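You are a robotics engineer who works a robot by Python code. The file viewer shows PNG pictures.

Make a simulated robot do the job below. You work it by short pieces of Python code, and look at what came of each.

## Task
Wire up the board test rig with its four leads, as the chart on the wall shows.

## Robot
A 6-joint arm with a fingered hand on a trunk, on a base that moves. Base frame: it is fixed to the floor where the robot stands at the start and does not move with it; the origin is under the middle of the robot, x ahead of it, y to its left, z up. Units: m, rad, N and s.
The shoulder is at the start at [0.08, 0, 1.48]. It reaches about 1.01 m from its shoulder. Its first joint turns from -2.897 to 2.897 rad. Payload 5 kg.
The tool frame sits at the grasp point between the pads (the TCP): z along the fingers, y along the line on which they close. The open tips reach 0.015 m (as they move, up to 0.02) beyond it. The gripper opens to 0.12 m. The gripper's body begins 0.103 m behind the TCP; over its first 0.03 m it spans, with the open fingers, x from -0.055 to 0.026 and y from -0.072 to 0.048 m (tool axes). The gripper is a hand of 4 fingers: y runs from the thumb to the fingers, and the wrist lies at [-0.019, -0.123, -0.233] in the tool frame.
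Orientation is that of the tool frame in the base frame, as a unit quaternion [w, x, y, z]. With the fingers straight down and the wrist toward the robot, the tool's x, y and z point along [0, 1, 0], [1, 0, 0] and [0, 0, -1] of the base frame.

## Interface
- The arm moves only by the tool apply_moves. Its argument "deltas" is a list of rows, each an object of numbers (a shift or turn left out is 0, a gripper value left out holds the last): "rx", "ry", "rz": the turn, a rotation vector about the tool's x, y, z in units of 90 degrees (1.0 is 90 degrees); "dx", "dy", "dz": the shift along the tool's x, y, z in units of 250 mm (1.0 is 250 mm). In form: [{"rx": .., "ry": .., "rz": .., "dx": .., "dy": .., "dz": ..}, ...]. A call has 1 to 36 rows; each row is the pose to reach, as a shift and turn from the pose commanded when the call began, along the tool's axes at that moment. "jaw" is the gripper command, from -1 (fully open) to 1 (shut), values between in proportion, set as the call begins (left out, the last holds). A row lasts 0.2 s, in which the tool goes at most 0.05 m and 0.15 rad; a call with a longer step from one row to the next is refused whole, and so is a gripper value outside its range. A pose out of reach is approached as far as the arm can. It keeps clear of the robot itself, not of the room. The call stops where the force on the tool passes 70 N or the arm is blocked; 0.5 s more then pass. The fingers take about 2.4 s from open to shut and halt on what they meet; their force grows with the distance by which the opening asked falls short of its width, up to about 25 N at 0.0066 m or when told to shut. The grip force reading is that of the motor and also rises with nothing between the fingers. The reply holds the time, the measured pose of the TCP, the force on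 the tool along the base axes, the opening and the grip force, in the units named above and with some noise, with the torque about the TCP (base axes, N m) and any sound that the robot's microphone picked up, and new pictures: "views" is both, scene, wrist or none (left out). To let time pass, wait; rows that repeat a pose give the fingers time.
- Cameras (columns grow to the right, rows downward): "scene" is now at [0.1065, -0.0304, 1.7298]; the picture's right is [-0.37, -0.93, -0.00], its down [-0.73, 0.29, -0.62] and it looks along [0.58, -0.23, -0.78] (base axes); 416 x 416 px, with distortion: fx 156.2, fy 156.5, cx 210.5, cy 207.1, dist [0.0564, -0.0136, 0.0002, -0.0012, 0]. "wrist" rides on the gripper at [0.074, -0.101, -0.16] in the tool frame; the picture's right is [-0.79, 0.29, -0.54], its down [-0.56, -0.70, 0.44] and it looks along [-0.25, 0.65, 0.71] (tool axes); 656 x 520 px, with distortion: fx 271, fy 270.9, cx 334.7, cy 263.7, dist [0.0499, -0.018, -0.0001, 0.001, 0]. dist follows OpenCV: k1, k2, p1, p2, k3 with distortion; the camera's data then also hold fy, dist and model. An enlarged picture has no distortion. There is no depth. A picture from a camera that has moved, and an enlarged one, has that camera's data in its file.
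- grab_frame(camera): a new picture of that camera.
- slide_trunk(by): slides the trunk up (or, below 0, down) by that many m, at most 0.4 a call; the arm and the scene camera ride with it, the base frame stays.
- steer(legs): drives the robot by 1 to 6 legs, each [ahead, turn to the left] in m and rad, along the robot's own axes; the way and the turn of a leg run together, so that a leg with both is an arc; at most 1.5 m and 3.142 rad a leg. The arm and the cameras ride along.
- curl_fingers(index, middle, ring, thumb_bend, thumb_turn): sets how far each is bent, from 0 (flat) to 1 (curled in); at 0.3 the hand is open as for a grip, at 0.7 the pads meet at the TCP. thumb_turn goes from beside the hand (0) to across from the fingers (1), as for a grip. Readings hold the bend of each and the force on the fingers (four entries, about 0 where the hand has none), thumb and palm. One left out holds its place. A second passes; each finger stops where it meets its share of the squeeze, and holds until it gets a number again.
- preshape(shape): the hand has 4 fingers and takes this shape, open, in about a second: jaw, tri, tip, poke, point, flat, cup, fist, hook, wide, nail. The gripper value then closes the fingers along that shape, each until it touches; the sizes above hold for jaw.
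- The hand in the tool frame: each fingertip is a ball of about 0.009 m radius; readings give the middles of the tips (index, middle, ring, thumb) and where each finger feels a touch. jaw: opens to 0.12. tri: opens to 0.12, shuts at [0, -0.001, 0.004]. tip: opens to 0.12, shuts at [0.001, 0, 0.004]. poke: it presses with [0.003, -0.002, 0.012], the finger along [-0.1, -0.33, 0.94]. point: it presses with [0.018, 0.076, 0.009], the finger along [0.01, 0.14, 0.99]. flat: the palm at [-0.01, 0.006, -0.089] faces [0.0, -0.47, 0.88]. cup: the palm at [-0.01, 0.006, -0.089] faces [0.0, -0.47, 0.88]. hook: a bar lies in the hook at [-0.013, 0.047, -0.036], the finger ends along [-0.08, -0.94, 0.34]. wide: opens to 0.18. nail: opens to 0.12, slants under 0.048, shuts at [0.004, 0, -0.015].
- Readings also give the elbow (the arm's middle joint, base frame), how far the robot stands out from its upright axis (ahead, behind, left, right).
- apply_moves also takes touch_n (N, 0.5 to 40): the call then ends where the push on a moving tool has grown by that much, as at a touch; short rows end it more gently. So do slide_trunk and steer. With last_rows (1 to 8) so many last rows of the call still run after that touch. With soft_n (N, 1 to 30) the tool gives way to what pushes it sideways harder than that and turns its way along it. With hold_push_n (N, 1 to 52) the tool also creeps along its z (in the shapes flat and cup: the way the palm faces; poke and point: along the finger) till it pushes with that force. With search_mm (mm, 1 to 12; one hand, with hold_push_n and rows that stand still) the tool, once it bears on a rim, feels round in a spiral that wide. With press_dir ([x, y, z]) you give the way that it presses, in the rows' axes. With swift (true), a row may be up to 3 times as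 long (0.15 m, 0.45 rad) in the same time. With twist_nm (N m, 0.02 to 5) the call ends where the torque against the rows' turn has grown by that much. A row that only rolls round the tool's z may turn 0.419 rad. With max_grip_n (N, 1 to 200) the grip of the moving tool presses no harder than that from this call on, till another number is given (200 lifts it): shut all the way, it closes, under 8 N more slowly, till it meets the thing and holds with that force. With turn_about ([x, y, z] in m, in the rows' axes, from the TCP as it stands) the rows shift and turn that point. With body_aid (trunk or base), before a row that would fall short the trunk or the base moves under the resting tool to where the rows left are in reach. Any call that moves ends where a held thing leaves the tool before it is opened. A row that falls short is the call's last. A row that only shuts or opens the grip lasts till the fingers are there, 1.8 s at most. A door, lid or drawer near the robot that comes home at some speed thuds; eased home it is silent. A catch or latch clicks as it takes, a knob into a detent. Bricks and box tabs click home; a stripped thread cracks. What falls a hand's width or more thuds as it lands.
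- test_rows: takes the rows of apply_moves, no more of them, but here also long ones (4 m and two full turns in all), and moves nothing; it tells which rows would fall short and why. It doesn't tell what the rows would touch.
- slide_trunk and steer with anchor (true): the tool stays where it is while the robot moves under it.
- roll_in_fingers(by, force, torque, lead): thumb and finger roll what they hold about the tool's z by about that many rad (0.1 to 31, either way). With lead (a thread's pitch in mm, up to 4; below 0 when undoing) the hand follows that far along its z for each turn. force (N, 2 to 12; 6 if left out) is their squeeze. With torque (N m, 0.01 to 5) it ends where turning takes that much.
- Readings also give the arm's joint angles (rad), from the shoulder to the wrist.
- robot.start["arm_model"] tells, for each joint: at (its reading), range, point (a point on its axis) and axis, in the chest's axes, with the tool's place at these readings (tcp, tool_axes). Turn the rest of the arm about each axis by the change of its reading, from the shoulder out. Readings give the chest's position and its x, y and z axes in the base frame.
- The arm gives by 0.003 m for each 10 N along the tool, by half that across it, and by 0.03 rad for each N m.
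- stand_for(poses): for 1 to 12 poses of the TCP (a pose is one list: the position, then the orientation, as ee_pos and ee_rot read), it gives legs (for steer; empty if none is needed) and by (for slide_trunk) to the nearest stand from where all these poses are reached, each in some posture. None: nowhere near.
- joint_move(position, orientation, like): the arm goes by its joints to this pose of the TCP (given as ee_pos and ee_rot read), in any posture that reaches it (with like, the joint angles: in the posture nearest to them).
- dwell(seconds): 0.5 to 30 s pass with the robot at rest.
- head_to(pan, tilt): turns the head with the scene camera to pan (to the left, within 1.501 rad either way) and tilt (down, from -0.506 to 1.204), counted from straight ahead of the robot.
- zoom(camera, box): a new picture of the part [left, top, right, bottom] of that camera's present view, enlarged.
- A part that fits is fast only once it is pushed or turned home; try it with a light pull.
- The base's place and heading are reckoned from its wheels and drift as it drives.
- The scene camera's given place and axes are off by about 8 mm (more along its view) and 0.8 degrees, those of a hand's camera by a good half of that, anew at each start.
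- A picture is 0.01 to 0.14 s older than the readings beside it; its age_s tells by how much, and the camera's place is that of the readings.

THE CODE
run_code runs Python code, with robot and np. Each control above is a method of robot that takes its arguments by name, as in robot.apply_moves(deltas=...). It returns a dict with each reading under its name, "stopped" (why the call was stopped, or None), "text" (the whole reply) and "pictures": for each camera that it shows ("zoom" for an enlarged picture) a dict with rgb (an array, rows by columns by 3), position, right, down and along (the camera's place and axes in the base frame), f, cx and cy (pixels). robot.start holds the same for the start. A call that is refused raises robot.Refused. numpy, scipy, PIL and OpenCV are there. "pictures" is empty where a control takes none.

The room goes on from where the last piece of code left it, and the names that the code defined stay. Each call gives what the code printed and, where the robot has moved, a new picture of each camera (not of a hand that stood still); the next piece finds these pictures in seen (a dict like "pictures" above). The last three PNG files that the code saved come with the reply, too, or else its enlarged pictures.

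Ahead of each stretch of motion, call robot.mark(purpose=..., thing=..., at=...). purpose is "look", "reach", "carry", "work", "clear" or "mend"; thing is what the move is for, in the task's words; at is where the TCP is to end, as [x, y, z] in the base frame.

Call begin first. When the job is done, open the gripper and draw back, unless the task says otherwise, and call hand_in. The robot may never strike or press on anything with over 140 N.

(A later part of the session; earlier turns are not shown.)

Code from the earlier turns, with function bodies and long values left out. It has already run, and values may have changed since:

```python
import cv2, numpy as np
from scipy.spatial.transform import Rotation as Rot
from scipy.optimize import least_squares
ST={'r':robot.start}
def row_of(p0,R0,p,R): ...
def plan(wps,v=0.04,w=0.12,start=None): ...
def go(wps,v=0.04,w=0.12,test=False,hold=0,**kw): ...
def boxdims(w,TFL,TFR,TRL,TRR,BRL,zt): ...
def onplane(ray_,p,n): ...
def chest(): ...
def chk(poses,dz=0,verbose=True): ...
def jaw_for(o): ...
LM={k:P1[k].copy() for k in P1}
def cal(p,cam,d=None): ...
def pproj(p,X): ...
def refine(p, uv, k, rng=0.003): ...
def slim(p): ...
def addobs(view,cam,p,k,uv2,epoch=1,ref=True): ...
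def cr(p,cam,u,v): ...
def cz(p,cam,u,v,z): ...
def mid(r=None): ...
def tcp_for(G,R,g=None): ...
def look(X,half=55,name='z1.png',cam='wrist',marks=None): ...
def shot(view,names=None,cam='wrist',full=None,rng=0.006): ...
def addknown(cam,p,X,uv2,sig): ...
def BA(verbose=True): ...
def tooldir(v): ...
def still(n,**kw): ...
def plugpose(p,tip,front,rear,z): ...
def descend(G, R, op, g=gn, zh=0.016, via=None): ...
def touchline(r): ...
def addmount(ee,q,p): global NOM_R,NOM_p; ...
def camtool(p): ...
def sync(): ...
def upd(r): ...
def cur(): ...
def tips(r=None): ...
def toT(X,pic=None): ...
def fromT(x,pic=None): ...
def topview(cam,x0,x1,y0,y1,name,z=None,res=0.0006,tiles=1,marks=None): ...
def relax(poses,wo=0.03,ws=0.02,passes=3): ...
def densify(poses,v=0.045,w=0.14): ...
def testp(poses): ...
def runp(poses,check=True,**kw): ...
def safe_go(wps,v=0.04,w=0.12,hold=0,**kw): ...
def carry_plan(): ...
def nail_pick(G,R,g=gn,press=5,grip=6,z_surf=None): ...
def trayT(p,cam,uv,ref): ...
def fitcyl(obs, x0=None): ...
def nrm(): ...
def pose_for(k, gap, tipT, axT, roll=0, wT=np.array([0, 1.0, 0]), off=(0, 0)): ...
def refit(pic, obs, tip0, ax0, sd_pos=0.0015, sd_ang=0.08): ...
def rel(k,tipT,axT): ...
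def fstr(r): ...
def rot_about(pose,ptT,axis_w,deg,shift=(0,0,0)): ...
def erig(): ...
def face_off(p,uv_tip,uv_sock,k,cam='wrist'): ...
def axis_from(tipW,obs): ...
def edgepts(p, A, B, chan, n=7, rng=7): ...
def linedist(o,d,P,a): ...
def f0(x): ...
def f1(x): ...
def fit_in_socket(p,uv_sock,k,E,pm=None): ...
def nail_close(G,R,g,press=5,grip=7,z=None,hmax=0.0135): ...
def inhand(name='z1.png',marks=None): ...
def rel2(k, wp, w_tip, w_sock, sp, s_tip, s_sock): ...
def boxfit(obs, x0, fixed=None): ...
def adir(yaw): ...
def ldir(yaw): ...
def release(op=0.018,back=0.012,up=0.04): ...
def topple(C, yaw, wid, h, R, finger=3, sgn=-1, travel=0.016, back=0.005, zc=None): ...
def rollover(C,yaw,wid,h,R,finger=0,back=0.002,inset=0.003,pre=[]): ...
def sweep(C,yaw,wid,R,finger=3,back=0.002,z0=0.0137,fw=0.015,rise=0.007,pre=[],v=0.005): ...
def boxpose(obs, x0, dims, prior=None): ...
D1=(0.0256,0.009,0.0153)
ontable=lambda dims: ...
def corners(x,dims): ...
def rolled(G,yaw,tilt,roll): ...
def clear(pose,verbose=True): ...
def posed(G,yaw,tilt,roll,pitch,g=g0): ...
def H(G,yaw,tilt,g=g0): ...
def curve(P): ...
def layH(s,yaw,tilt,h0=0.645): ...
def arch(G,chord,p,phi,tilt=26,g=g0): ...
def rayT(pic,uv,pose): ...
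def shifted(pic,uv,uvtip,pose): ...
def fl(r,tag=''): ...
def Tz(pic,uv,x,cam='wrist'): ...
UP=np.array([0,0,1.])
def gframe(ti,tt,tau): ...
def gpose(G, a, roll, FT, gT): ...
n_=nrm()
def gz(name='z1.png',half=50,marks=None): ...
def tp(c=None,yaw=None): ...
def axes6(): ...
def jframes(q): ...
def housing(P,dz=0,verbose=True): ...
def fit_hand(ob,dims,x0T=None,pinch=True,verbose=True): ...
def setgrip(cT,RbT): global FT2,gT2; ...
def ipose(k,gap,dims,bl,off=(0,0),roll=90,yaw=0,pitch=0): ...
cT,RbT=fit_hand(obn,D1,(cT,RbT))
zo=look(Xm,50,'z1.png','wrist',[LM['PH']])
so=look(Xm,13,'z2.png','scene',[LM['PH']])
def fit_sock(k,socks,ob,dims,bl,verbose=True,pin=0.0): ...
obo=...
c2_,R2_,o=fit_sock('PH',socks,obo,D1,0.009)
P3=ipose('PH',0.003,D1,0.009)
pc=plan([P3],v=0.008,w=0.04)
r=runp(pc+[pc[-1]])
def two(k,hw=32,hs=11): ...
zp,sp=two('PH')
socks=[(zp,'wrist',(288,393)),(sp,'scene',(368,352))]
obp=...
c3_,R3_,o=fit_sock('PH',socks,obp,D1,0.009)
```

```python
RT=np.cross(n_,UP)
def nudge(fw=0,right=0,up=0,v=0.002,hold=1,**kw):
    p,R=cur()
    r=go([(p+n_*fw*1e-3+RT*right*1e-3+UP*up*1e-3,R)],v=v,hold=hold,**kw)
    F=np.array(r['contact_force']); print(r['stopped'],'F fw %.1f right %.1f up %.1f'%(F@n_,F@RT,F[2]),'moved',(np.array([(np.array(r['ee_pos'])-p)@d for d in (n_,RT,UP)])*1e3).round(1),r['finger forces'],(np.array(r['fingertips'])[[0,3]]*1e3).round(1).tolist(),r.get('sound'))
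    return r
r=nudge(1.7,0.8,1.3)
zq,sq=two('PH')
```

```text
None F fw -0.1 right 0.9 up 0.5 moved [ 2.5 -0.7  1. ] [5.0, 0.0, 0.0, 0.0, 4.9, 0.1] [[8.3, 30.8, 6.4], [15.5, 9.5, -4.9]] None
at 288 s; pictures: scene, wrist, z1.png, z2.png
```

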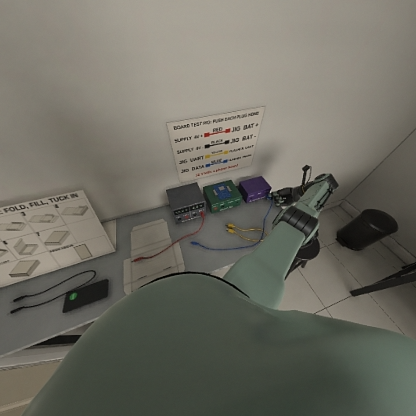

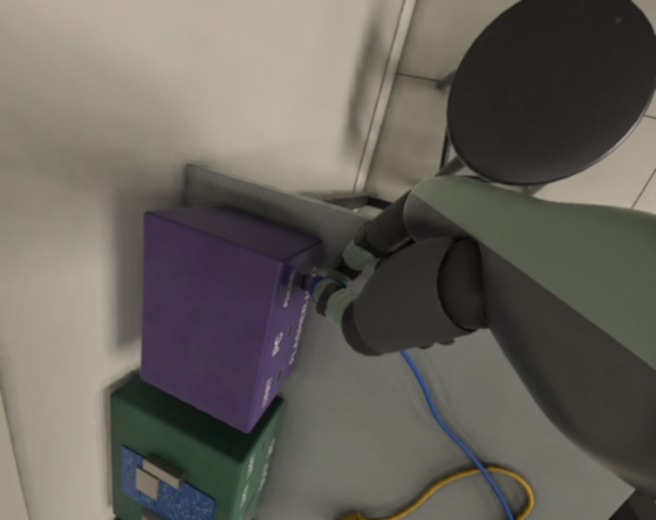

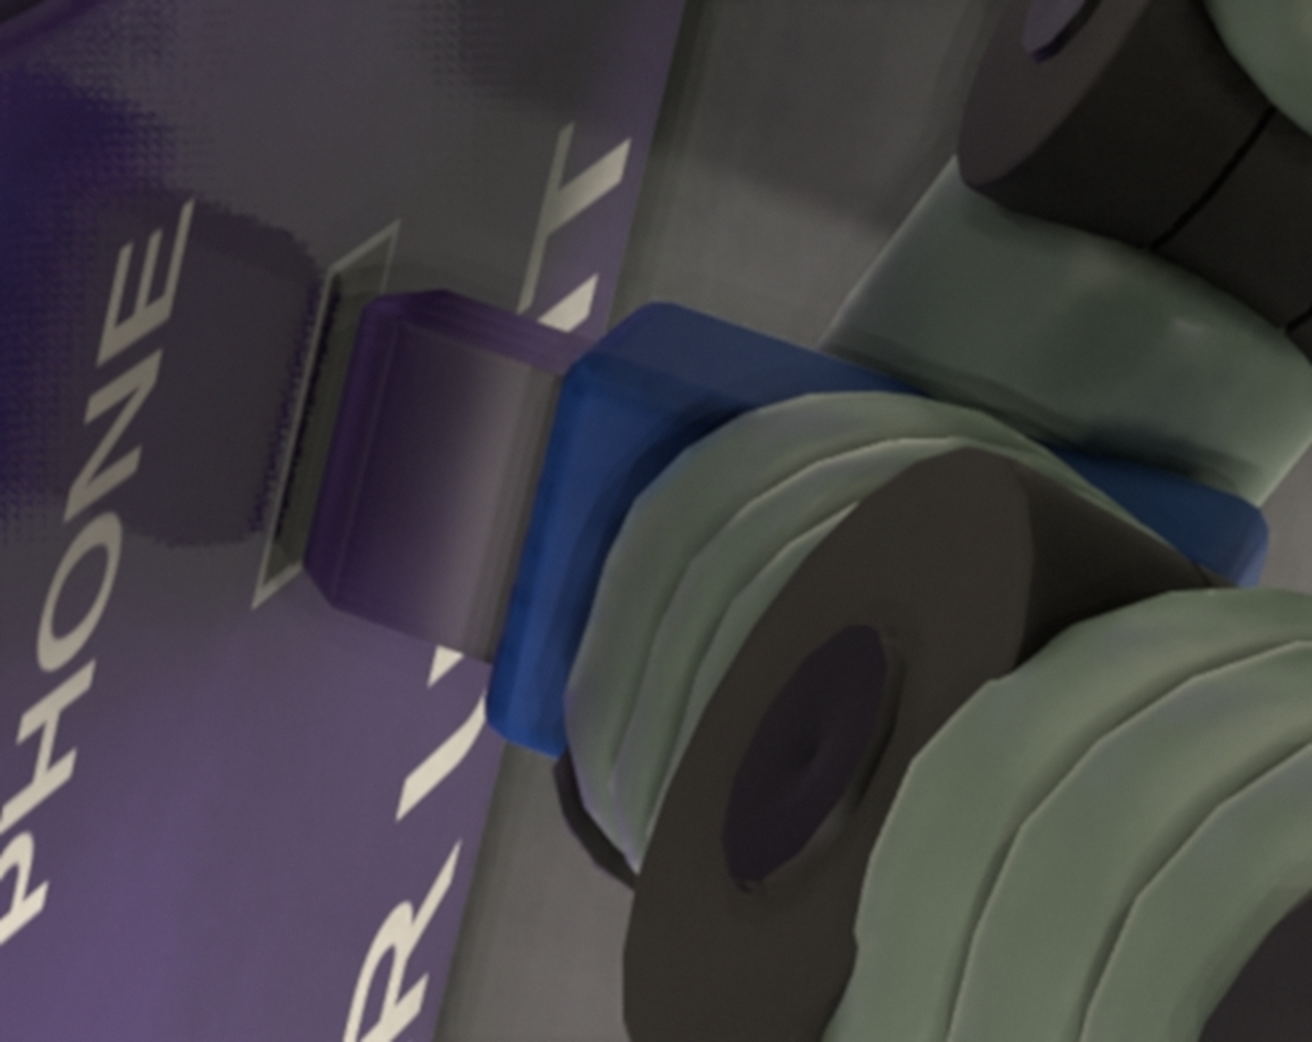

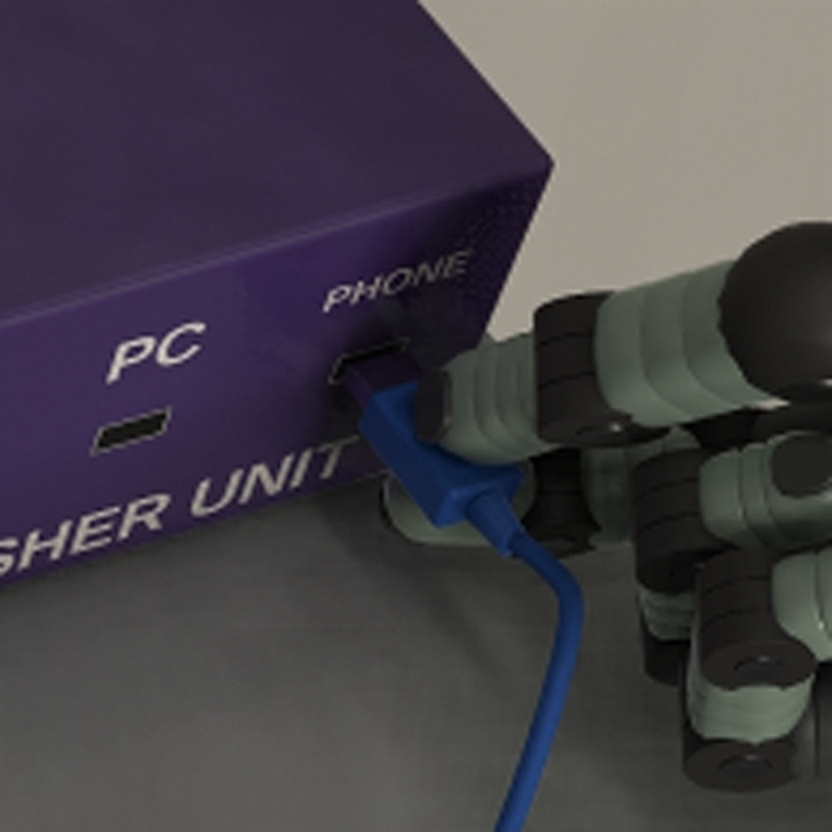

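```python
socks=[(zq,'wrist',(326,414)),(sq,'scene',(370,360))]
obq=[(zq,'wrist',(657,298),(1,-1,1)),(zq,'wrist',(568,366),(1,1,1)),(zq,'wrist',(482,727),(1,1,-1)),(zq,'wrist',(1276,515),(-1,-1,1)),
 (sq,'scene',(372,394),(1,1,-1)),(sq,'scene',(358,423),(1,-1,-1)),(sq,'scene',(449,492),(-1,1,-1)),(sq,'scene',(434,527),(-1,-1,-1)),(sq,'scene',(523,468),(-1,1,1))]
c3_,R3_,o=fit_sock('PH',socks,obq,D1,0.009)
if abs(o['right'])<0.7 and abs(o['up'])<0.7:
    robot.mark(purpose='work',thing='push blue wide plug into FLASHER PHONE',at=list(map(float,cur()[0]+n_*0.011)))
    r=nudge(o['gap']+9.5,-o['right'],-o['up'],v=0.0015,hold=0,touch_n=3.0)
    zr_,sr=two('PH')
```

```text
wrist shift [ 1.2 -1.1 -0. ]
scene shift [ 0.   0.4 -0.3]
{'gap': 1.3, 'right': -0.0, 'up': 0.3, 'yaw': -0.2, 'pitch': -0.3, 'roll': -0.0} rms 0.15
 res [0.21, 0.12, 0.22, 0.29, 0.12, 0.35, 0.3, 0.31, 0.5]
STOPPED stopped in row 6: the force on the tool changed by as much as was asked; the commanded pose now lies on the row's line, as far along as the tool got
stopped in row 6: the force on the tool changed by as much as was asked; the commanded pose now lies on the row's line, as far along as the tool got F fw -2.2 right -0.1 up -0.7 moved [ 5.9 -0.7 -1. ] [5.5, 0.0, 0.0, 0.1, 5.0, 0.0] [[8.3, 30.8, 6.4], [14.4, 11.3, -5.9]] None
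at 289 s; pictures: scene, wrist, z1.png, z2.png
```

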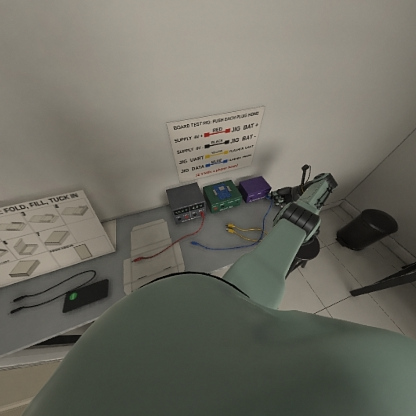

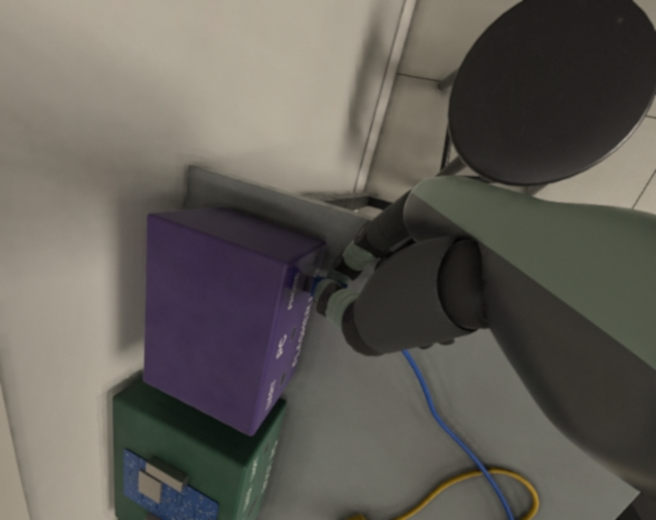

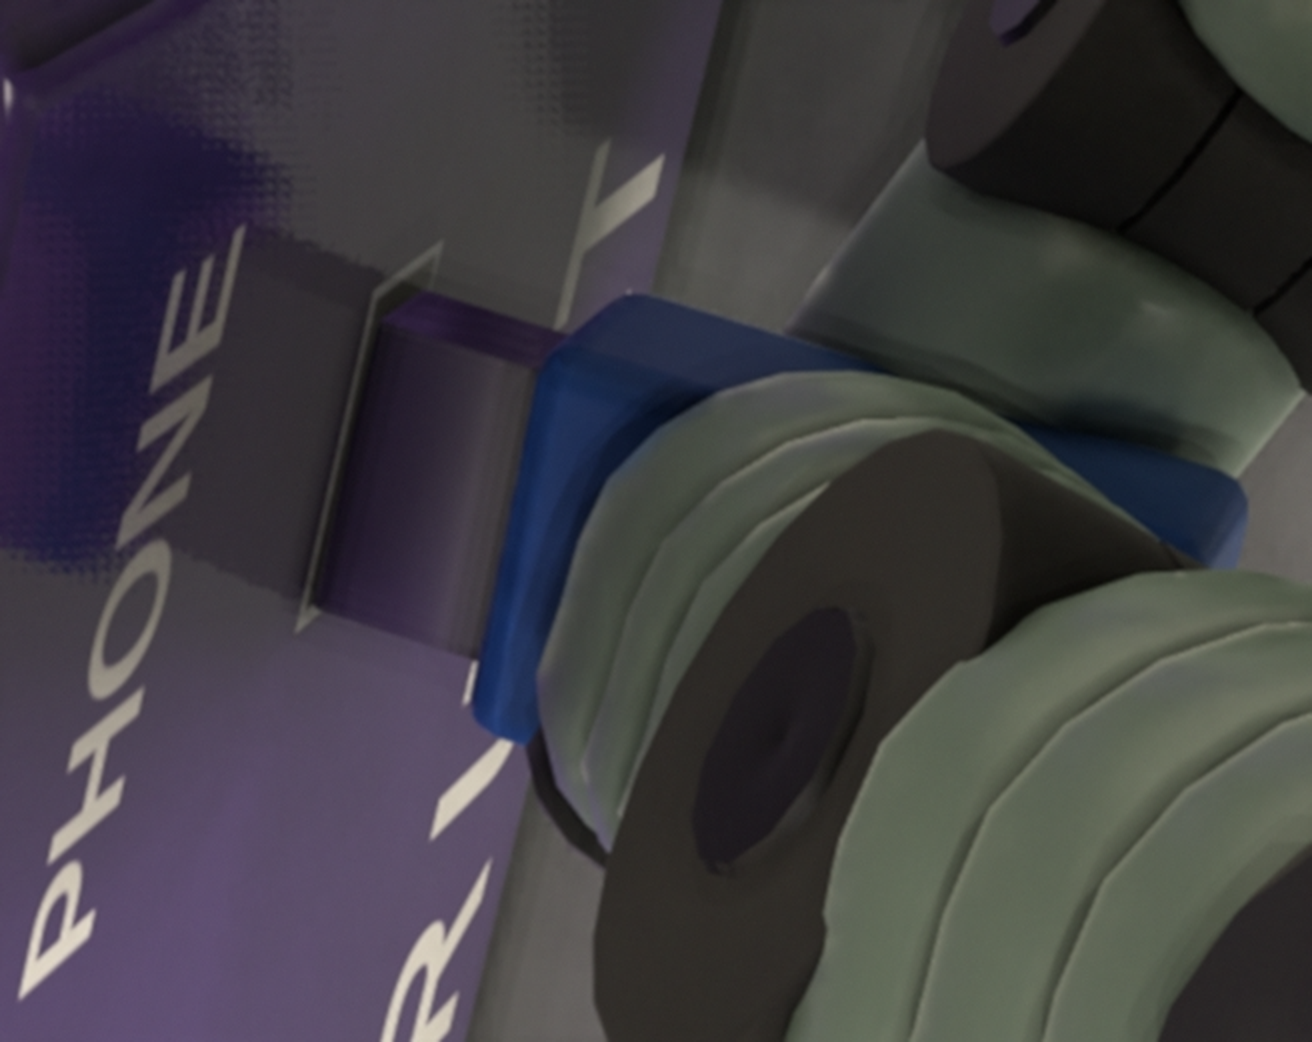

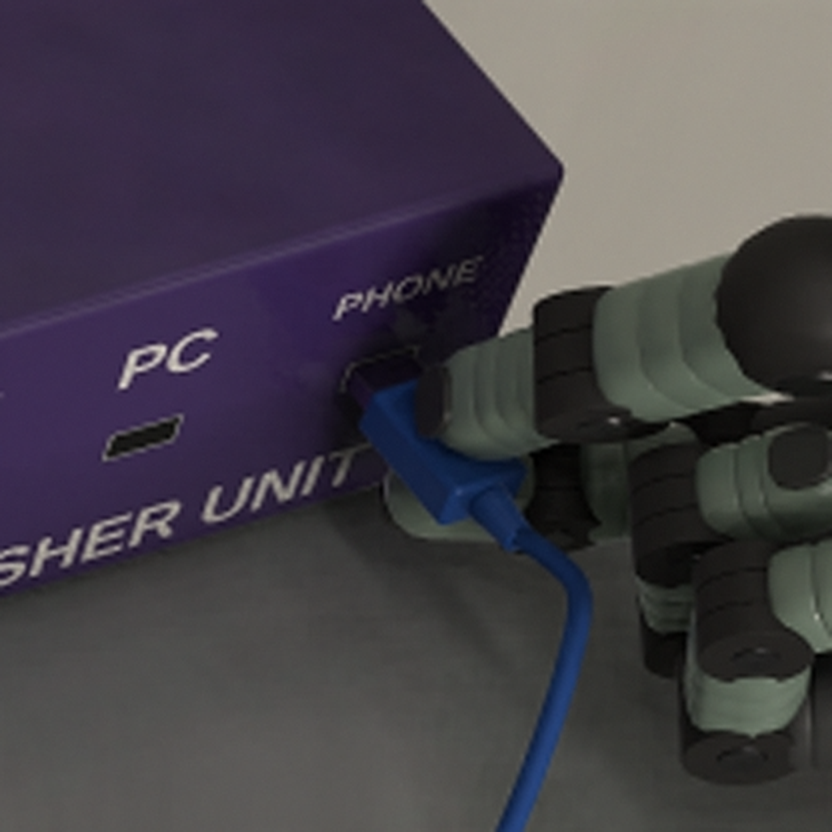

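```python
r=nudge(8,0.4,0.3,v=0.0012,hold=0,touch_n=3.5)
zr_,sr=two('PH')
```

```text
STOPPED stopped in row 6: the force on the tool changed by as much as was asked; the commanded pose now lies on the row's line, as far along as the tool got
stopped in row 6: the force on the tool changed by as much as was asked; the commanded pose now lies on the row's line, as far along as the tool got F fw -2.6 right 0.9 up -0.2 moved [2.4 1.  0.1] [5.9, 0.0, 0.1, 0.0, 5.7, 0.0] [[8.3, 30.8, 6.4], [14.4, 11.3, -5.9]] None
at 291 s; pictures: scene, wrist, z1.png, z2.png
```

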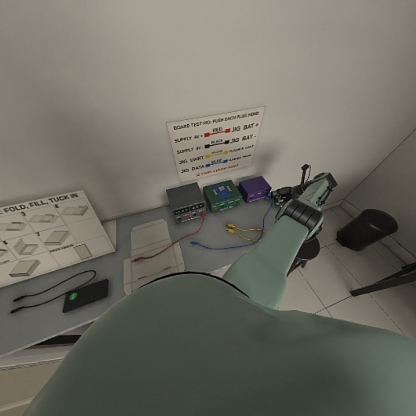

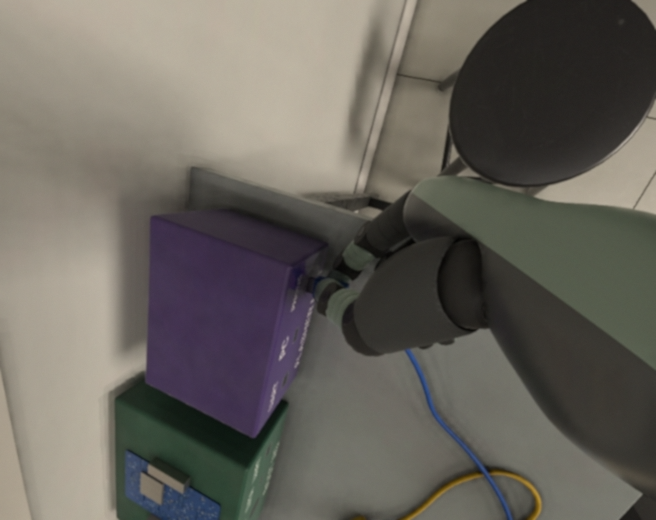

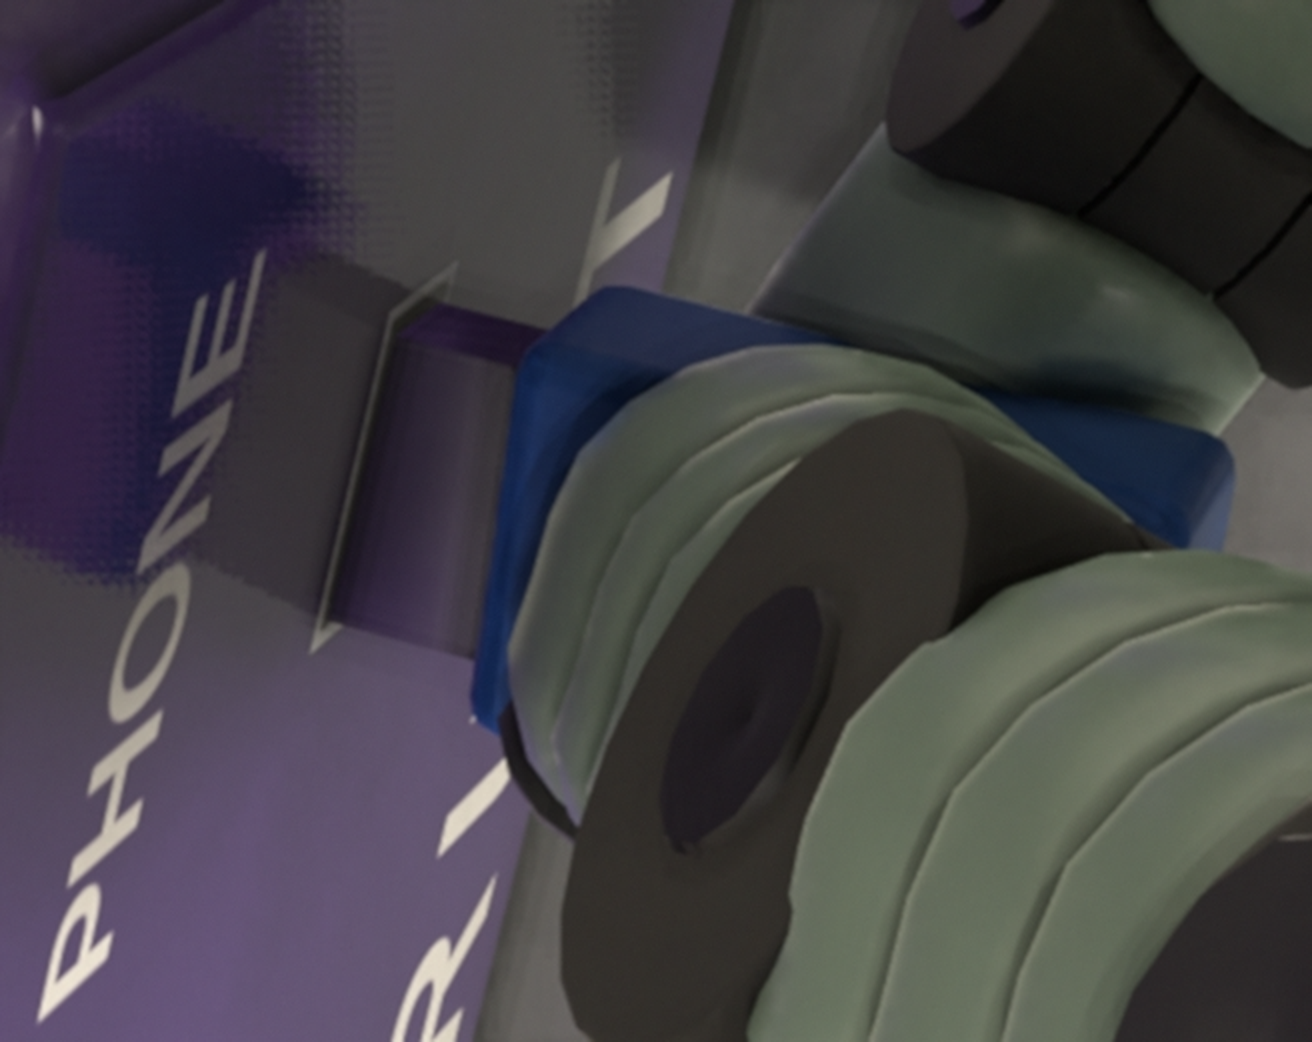

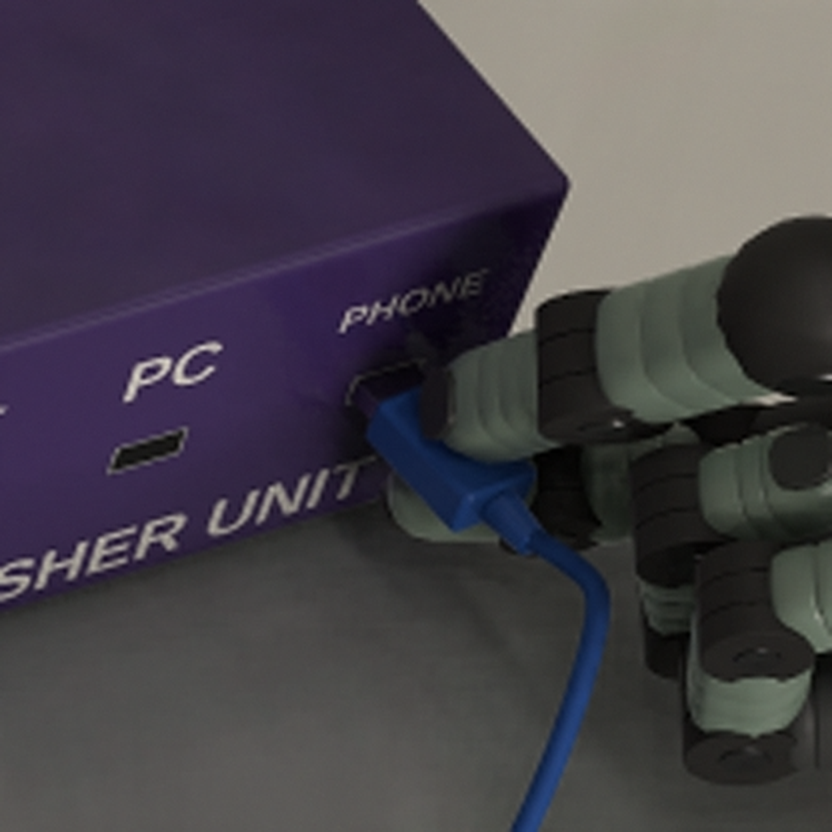

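```python
r=nudge(0,-1.8,0,v=0.001,hold=2,max_grip_n=40)
print(r['bend'],r['grip_force'],r.get('touch'))
zr_,sr=two('PH')
```

```text
None F fw -2.1 right 1.6 up 0.1 moved [-1.1 -1.9 -0.6] [6.2, 0.1, 0.0, 0.0, 6.1, 0.1] [[8.6, 32.3, 6.2], [13.2, 11.7, -7.3]] None
[0.54, 0.93, 0.95, 0.78, 0.97] 5.9 [[0.0104, 0.0282, 0.0002], None, None, [0.0115, 0.0181, -0.0026]]
at 292 s; pictures: scene, wrist, z1.png, z2.png
```

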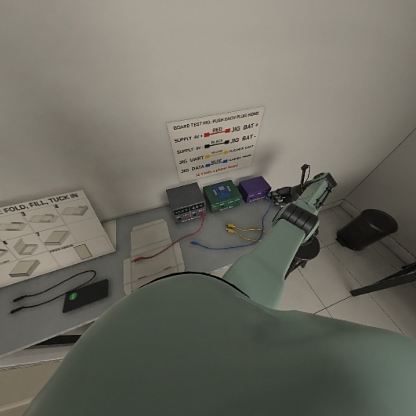

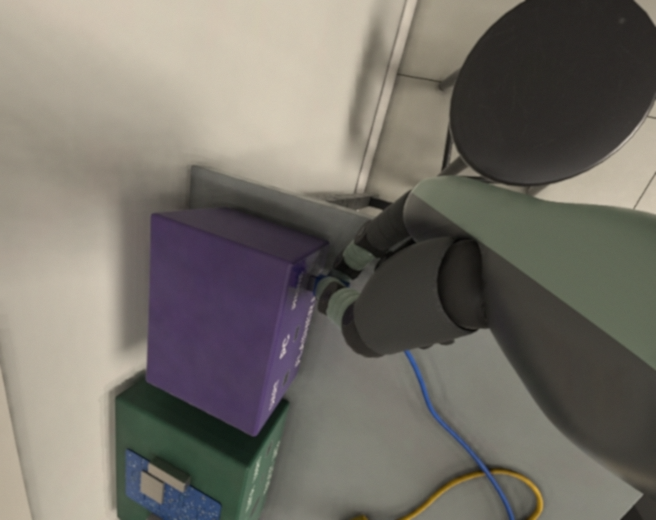

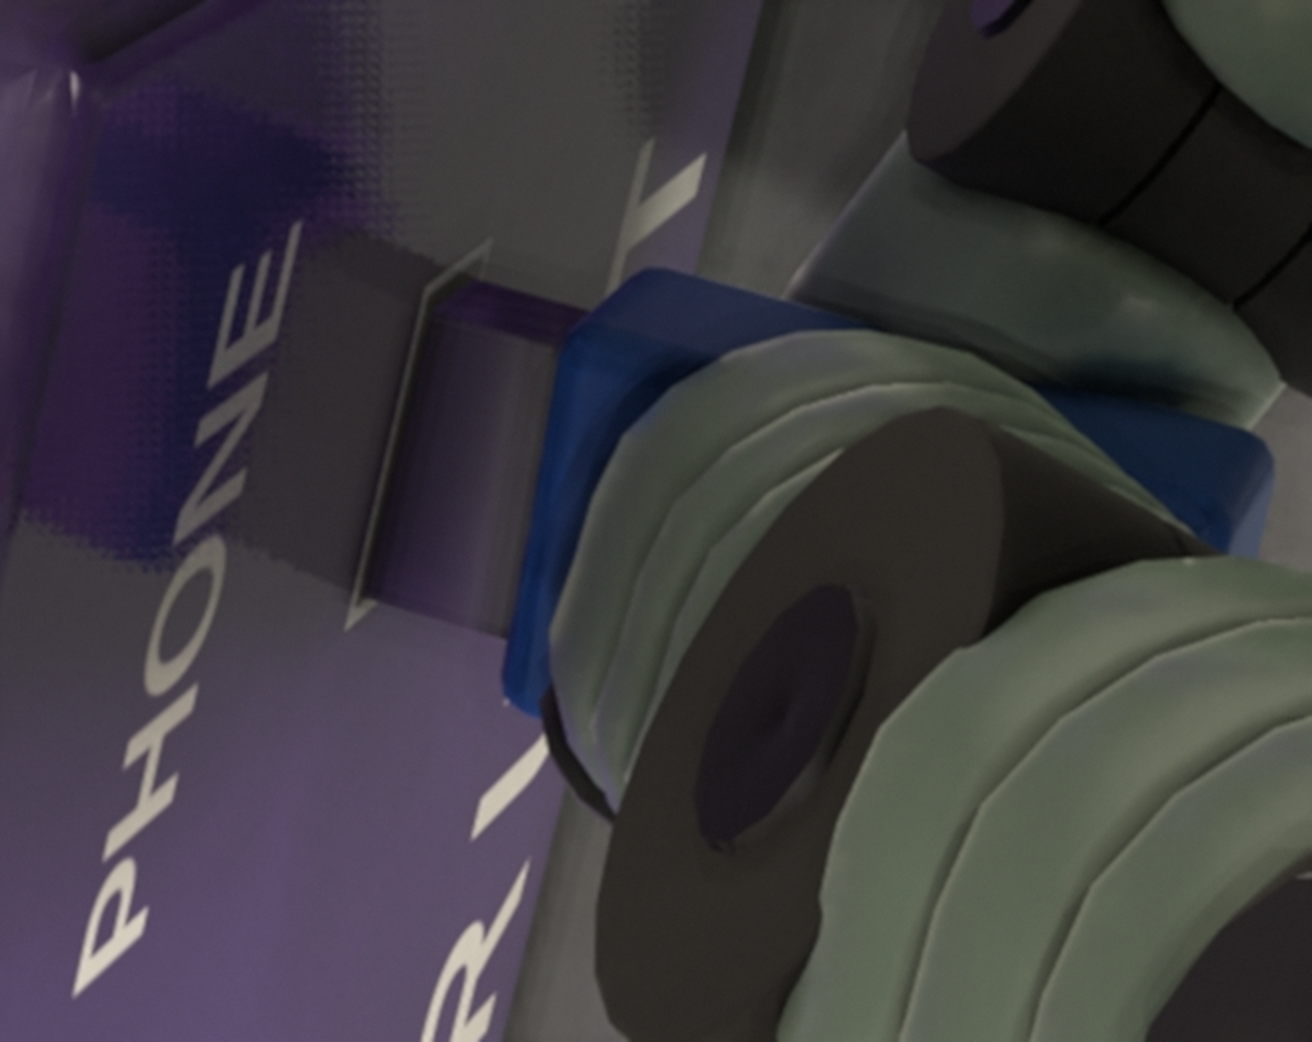

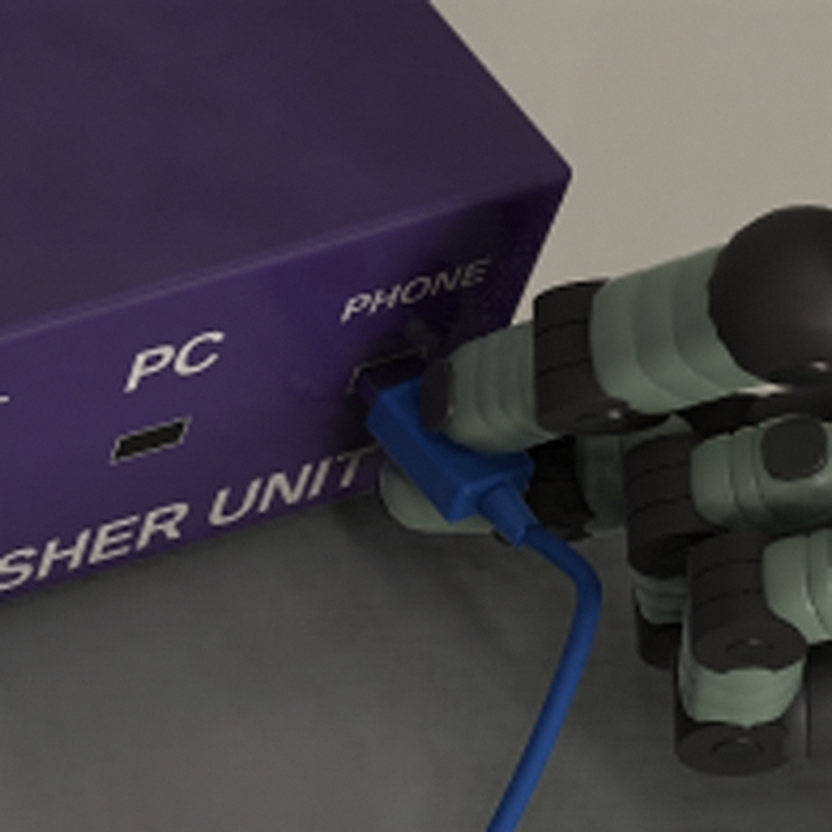

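```python
socks=[(zr_,'wrist',(420,434)),(sr,'scene',(388.5,370))]
obq=[(zr_,'wrist',(651,264),(1,-1,1)),(zr_,'wrist',(562,338),(1,1,1)),(zr_,'wrist',(499,700),(1,1,-1)),(zr_,'wrist',(1281,442),(-1,-1,1)),
 (sr,'scene',(381,398),(1,1,-1)),(sr,'scene',(366,426),(1,-1,-1)),(sr,'scene',(463,488),(-1,1,-1)),(sr,'scene',(449,523),(-1,-1,-1)),(sr,'scene',(536,460),(-1,1,1))]
c3_,R3_,o=fit_sock('PH',socks,obq,D1,0.009)
f=np.array(ST['r']['fingertips']); print('index',((f[0]-c3_)@R3_*1e3).round(1),'thumb',((f[3]-c3_)@R3_*1e3).round(1))
r=robot.curl_fingers(index=0.645,thumb_bend=0.875); fl(r,'tight'); print(r['contact_force'],r.get('touch'))
zr_,sr=two('PH')
```

```text
wrist shift [ 1.7 -0.8  0.2]
scene shift [ 0.2  0.3 -0.2]
{'gap': -2.9, 'right': -0.5, 'up': -1.0, 'yaw': 3.7, 'pitch': -1.2, 'roll': -1.9} rms 0.15
 res [0.25, 0.22, 0.17, 0.28, 0.56, 0.2, 0.24, 0.3, 0.22]
index [ -0.1 -12.7   0.6] thumb [-5.4 11.6  3.1]
tight fingers [0.53, 0.93, 0.95, 0.8, 0.98] 0.0094 [[8.4, 32.5, 6.3], [-12.3, -4.1, -56.1], [-33.0, -8.3, -65.5], [14.0, 14.6, -8.7]] [9.7, 0.1, 0.0, 0.0, 9.8, 0.1] 9.5
[-2.4, 0.4, -0.5] [[0.0087, 0.0312, -0.002], None, None, [0.0102, 0.0199, -0.0016]]
at 293 s; pictures: scene, wrist, z1.png, z2.png
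```

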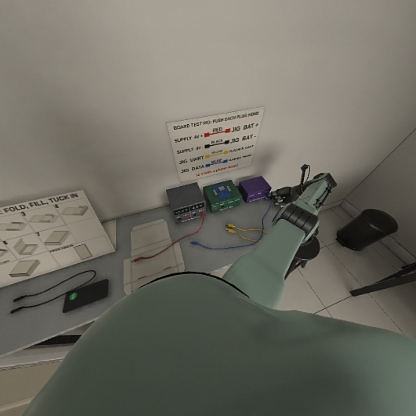

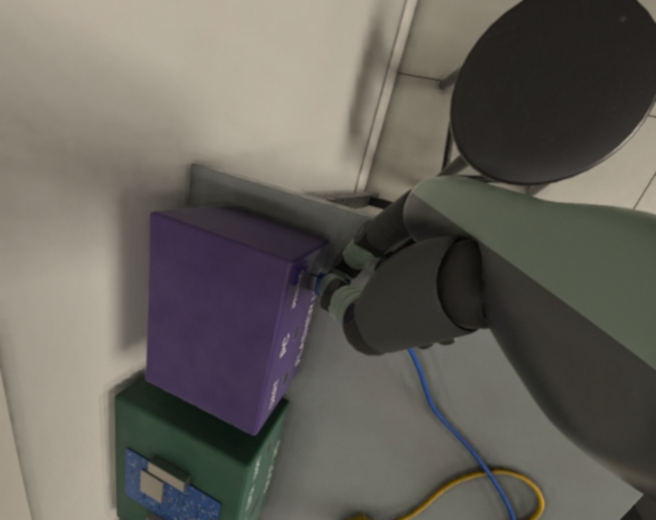

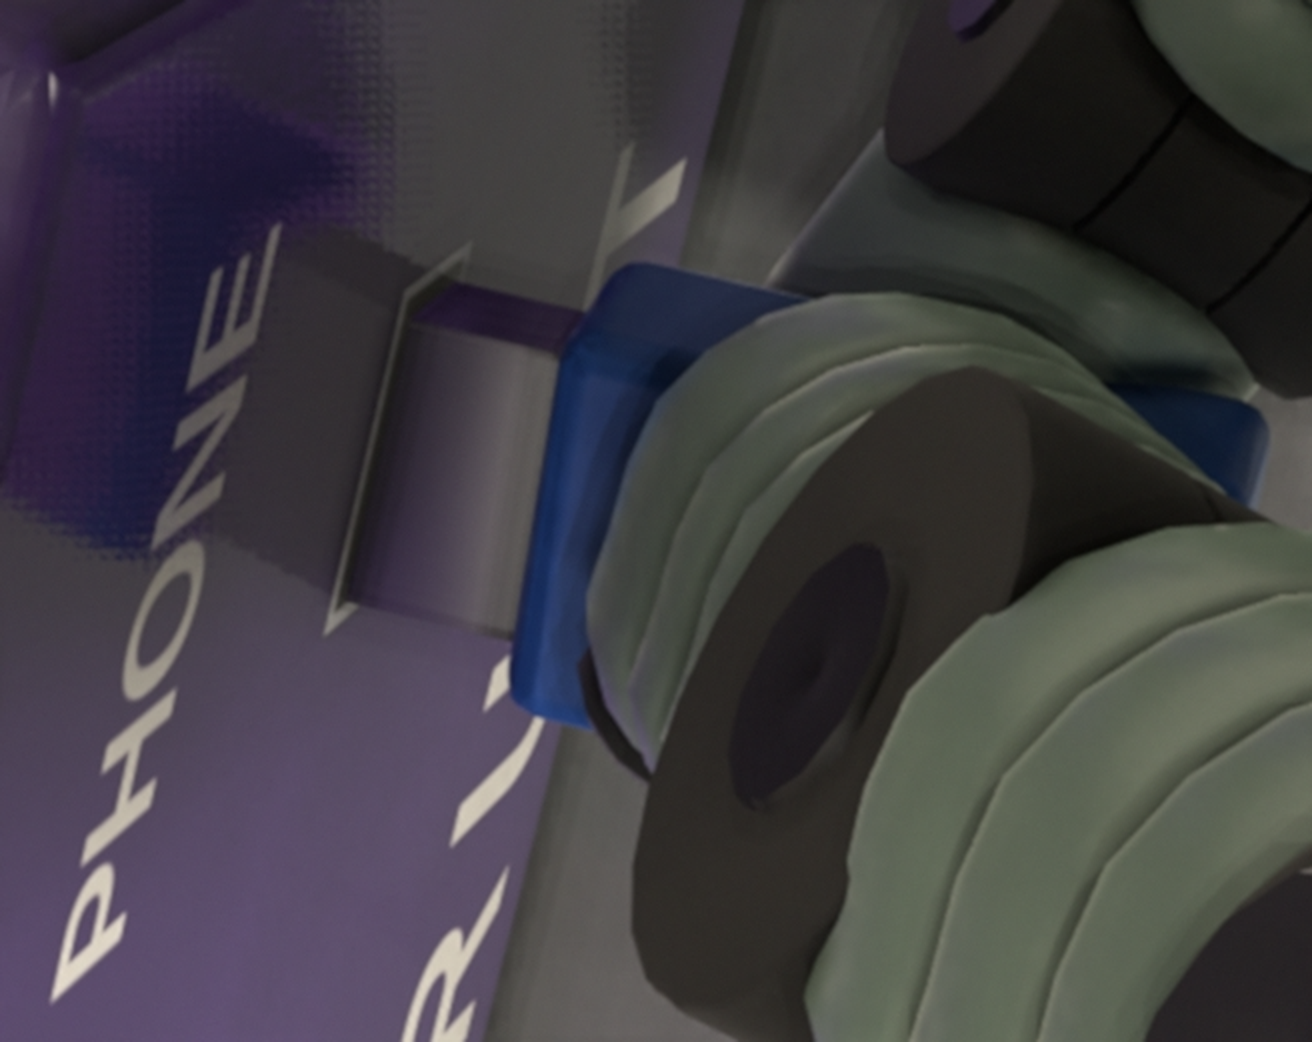

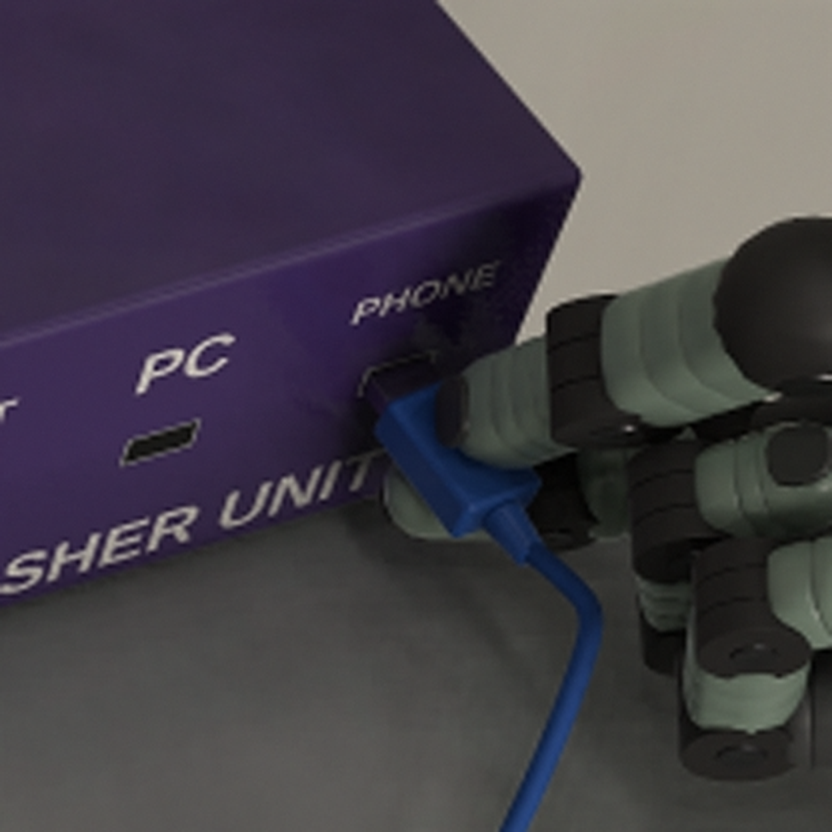

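```python
def meas(k,dims,bl,z,s,zs,ss,zc,sc):
    socks=[(z,'wrist',zs),(s,'scene',ss)]
    ks=[(1,-1,1),(1,1,1),(1,1,-1),(-1,-1,1),(-1,1,1)]; kk=[(1,1,-1),(1,-1,-1),(-1,1,-1),(-1,-1,-1),(-1,1,1)]
    ob=[(z,'wrist',u,g) for u,g in zip(zc,ks) if u]+[(s,'scene',u,g) for u,g in zip(sc,kk) if u]
    c,Rb,o=fit_sock(k,socks,ob,dims,bl)
    f=np.array(ST['r']['fingertips']); print('index',((f[0]-c)@Rb*1e3).round(1),'thumb',((f[3]-c)@Rb*1e3).round(1))
    return c,Rb,o
c3_,R3_,o=meas('PH',D1,0.009,zr_,sr,(398,439),(399,372),[(625,260),(563,350),(507,705),(1273,410)],[(390,404),(375,432),(469,505),(455,540),(543,478)])
```

```text
wrist shift [ 0.2 -2.6 -1.1]
scene shift [ 0.1  0.4 -0.3]
{'gap': -2.6, 'right': -0.6, 'up': -0.6, 'yaw': 4.1, 'pitch': 5.5, 'roll': -3.6} rms 0.13
 res [0.19, 0.21, 0.2, 0.22, 0.29, 0.14, 0.45, 0.15, 0.21]
index [ 0.2 -9.4 -2.4] thumb [-2.3 13.6  4. ]
at 293 s; pictures: none, as the robot has not moved
```

```python
setgrip(c3_,R3_)
Pq=ipose('PH',-0.003,D1,0.009,off=(-0.0003,-0.0003),yaw=-0.5)
chk([Pq,ipose('PH',-0.012,D1,0.009)]); clear(Pq); print()
r=runp(plan([Pq],v=0.003,w=0.04)); F=np.array(r['contact_force']); print(r['stopped'],F@n_,F@RT,F[2],r['finger forces'])
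r=nudge(8.5,0,0,v=0.002,hold=0,touch_n=9)
zr_,sr=two('PH')
```

```text
n 2 worst 0.0045 min [ 1.09  1.19  0.21  0.54 -1.54  0.9 ] max [ 1.1   1.19  0.21  0.54 -1.53  0.91] end [ 1.09  1.19  0.21  0.54 -1.53  0.91]
table iDIP 12  box iTip 9 
None -1.6120239647816368 1.4076145555405757 -0.8 [9.5, 0.0, 0.0, 0.0, 9.6, 0.0]
None F fw -3.5 right 0.9 up 0.2 moved [-1.3  0.3  0.5] [9.7, 0.1, 0.0, 0.0, 10.4, 0.0] [[8.4, 32.5, 6.3], [15.5, 15.1, -9.7]] None
at 295 s; pictures: scene, wrist, z1.png, z2.png
```

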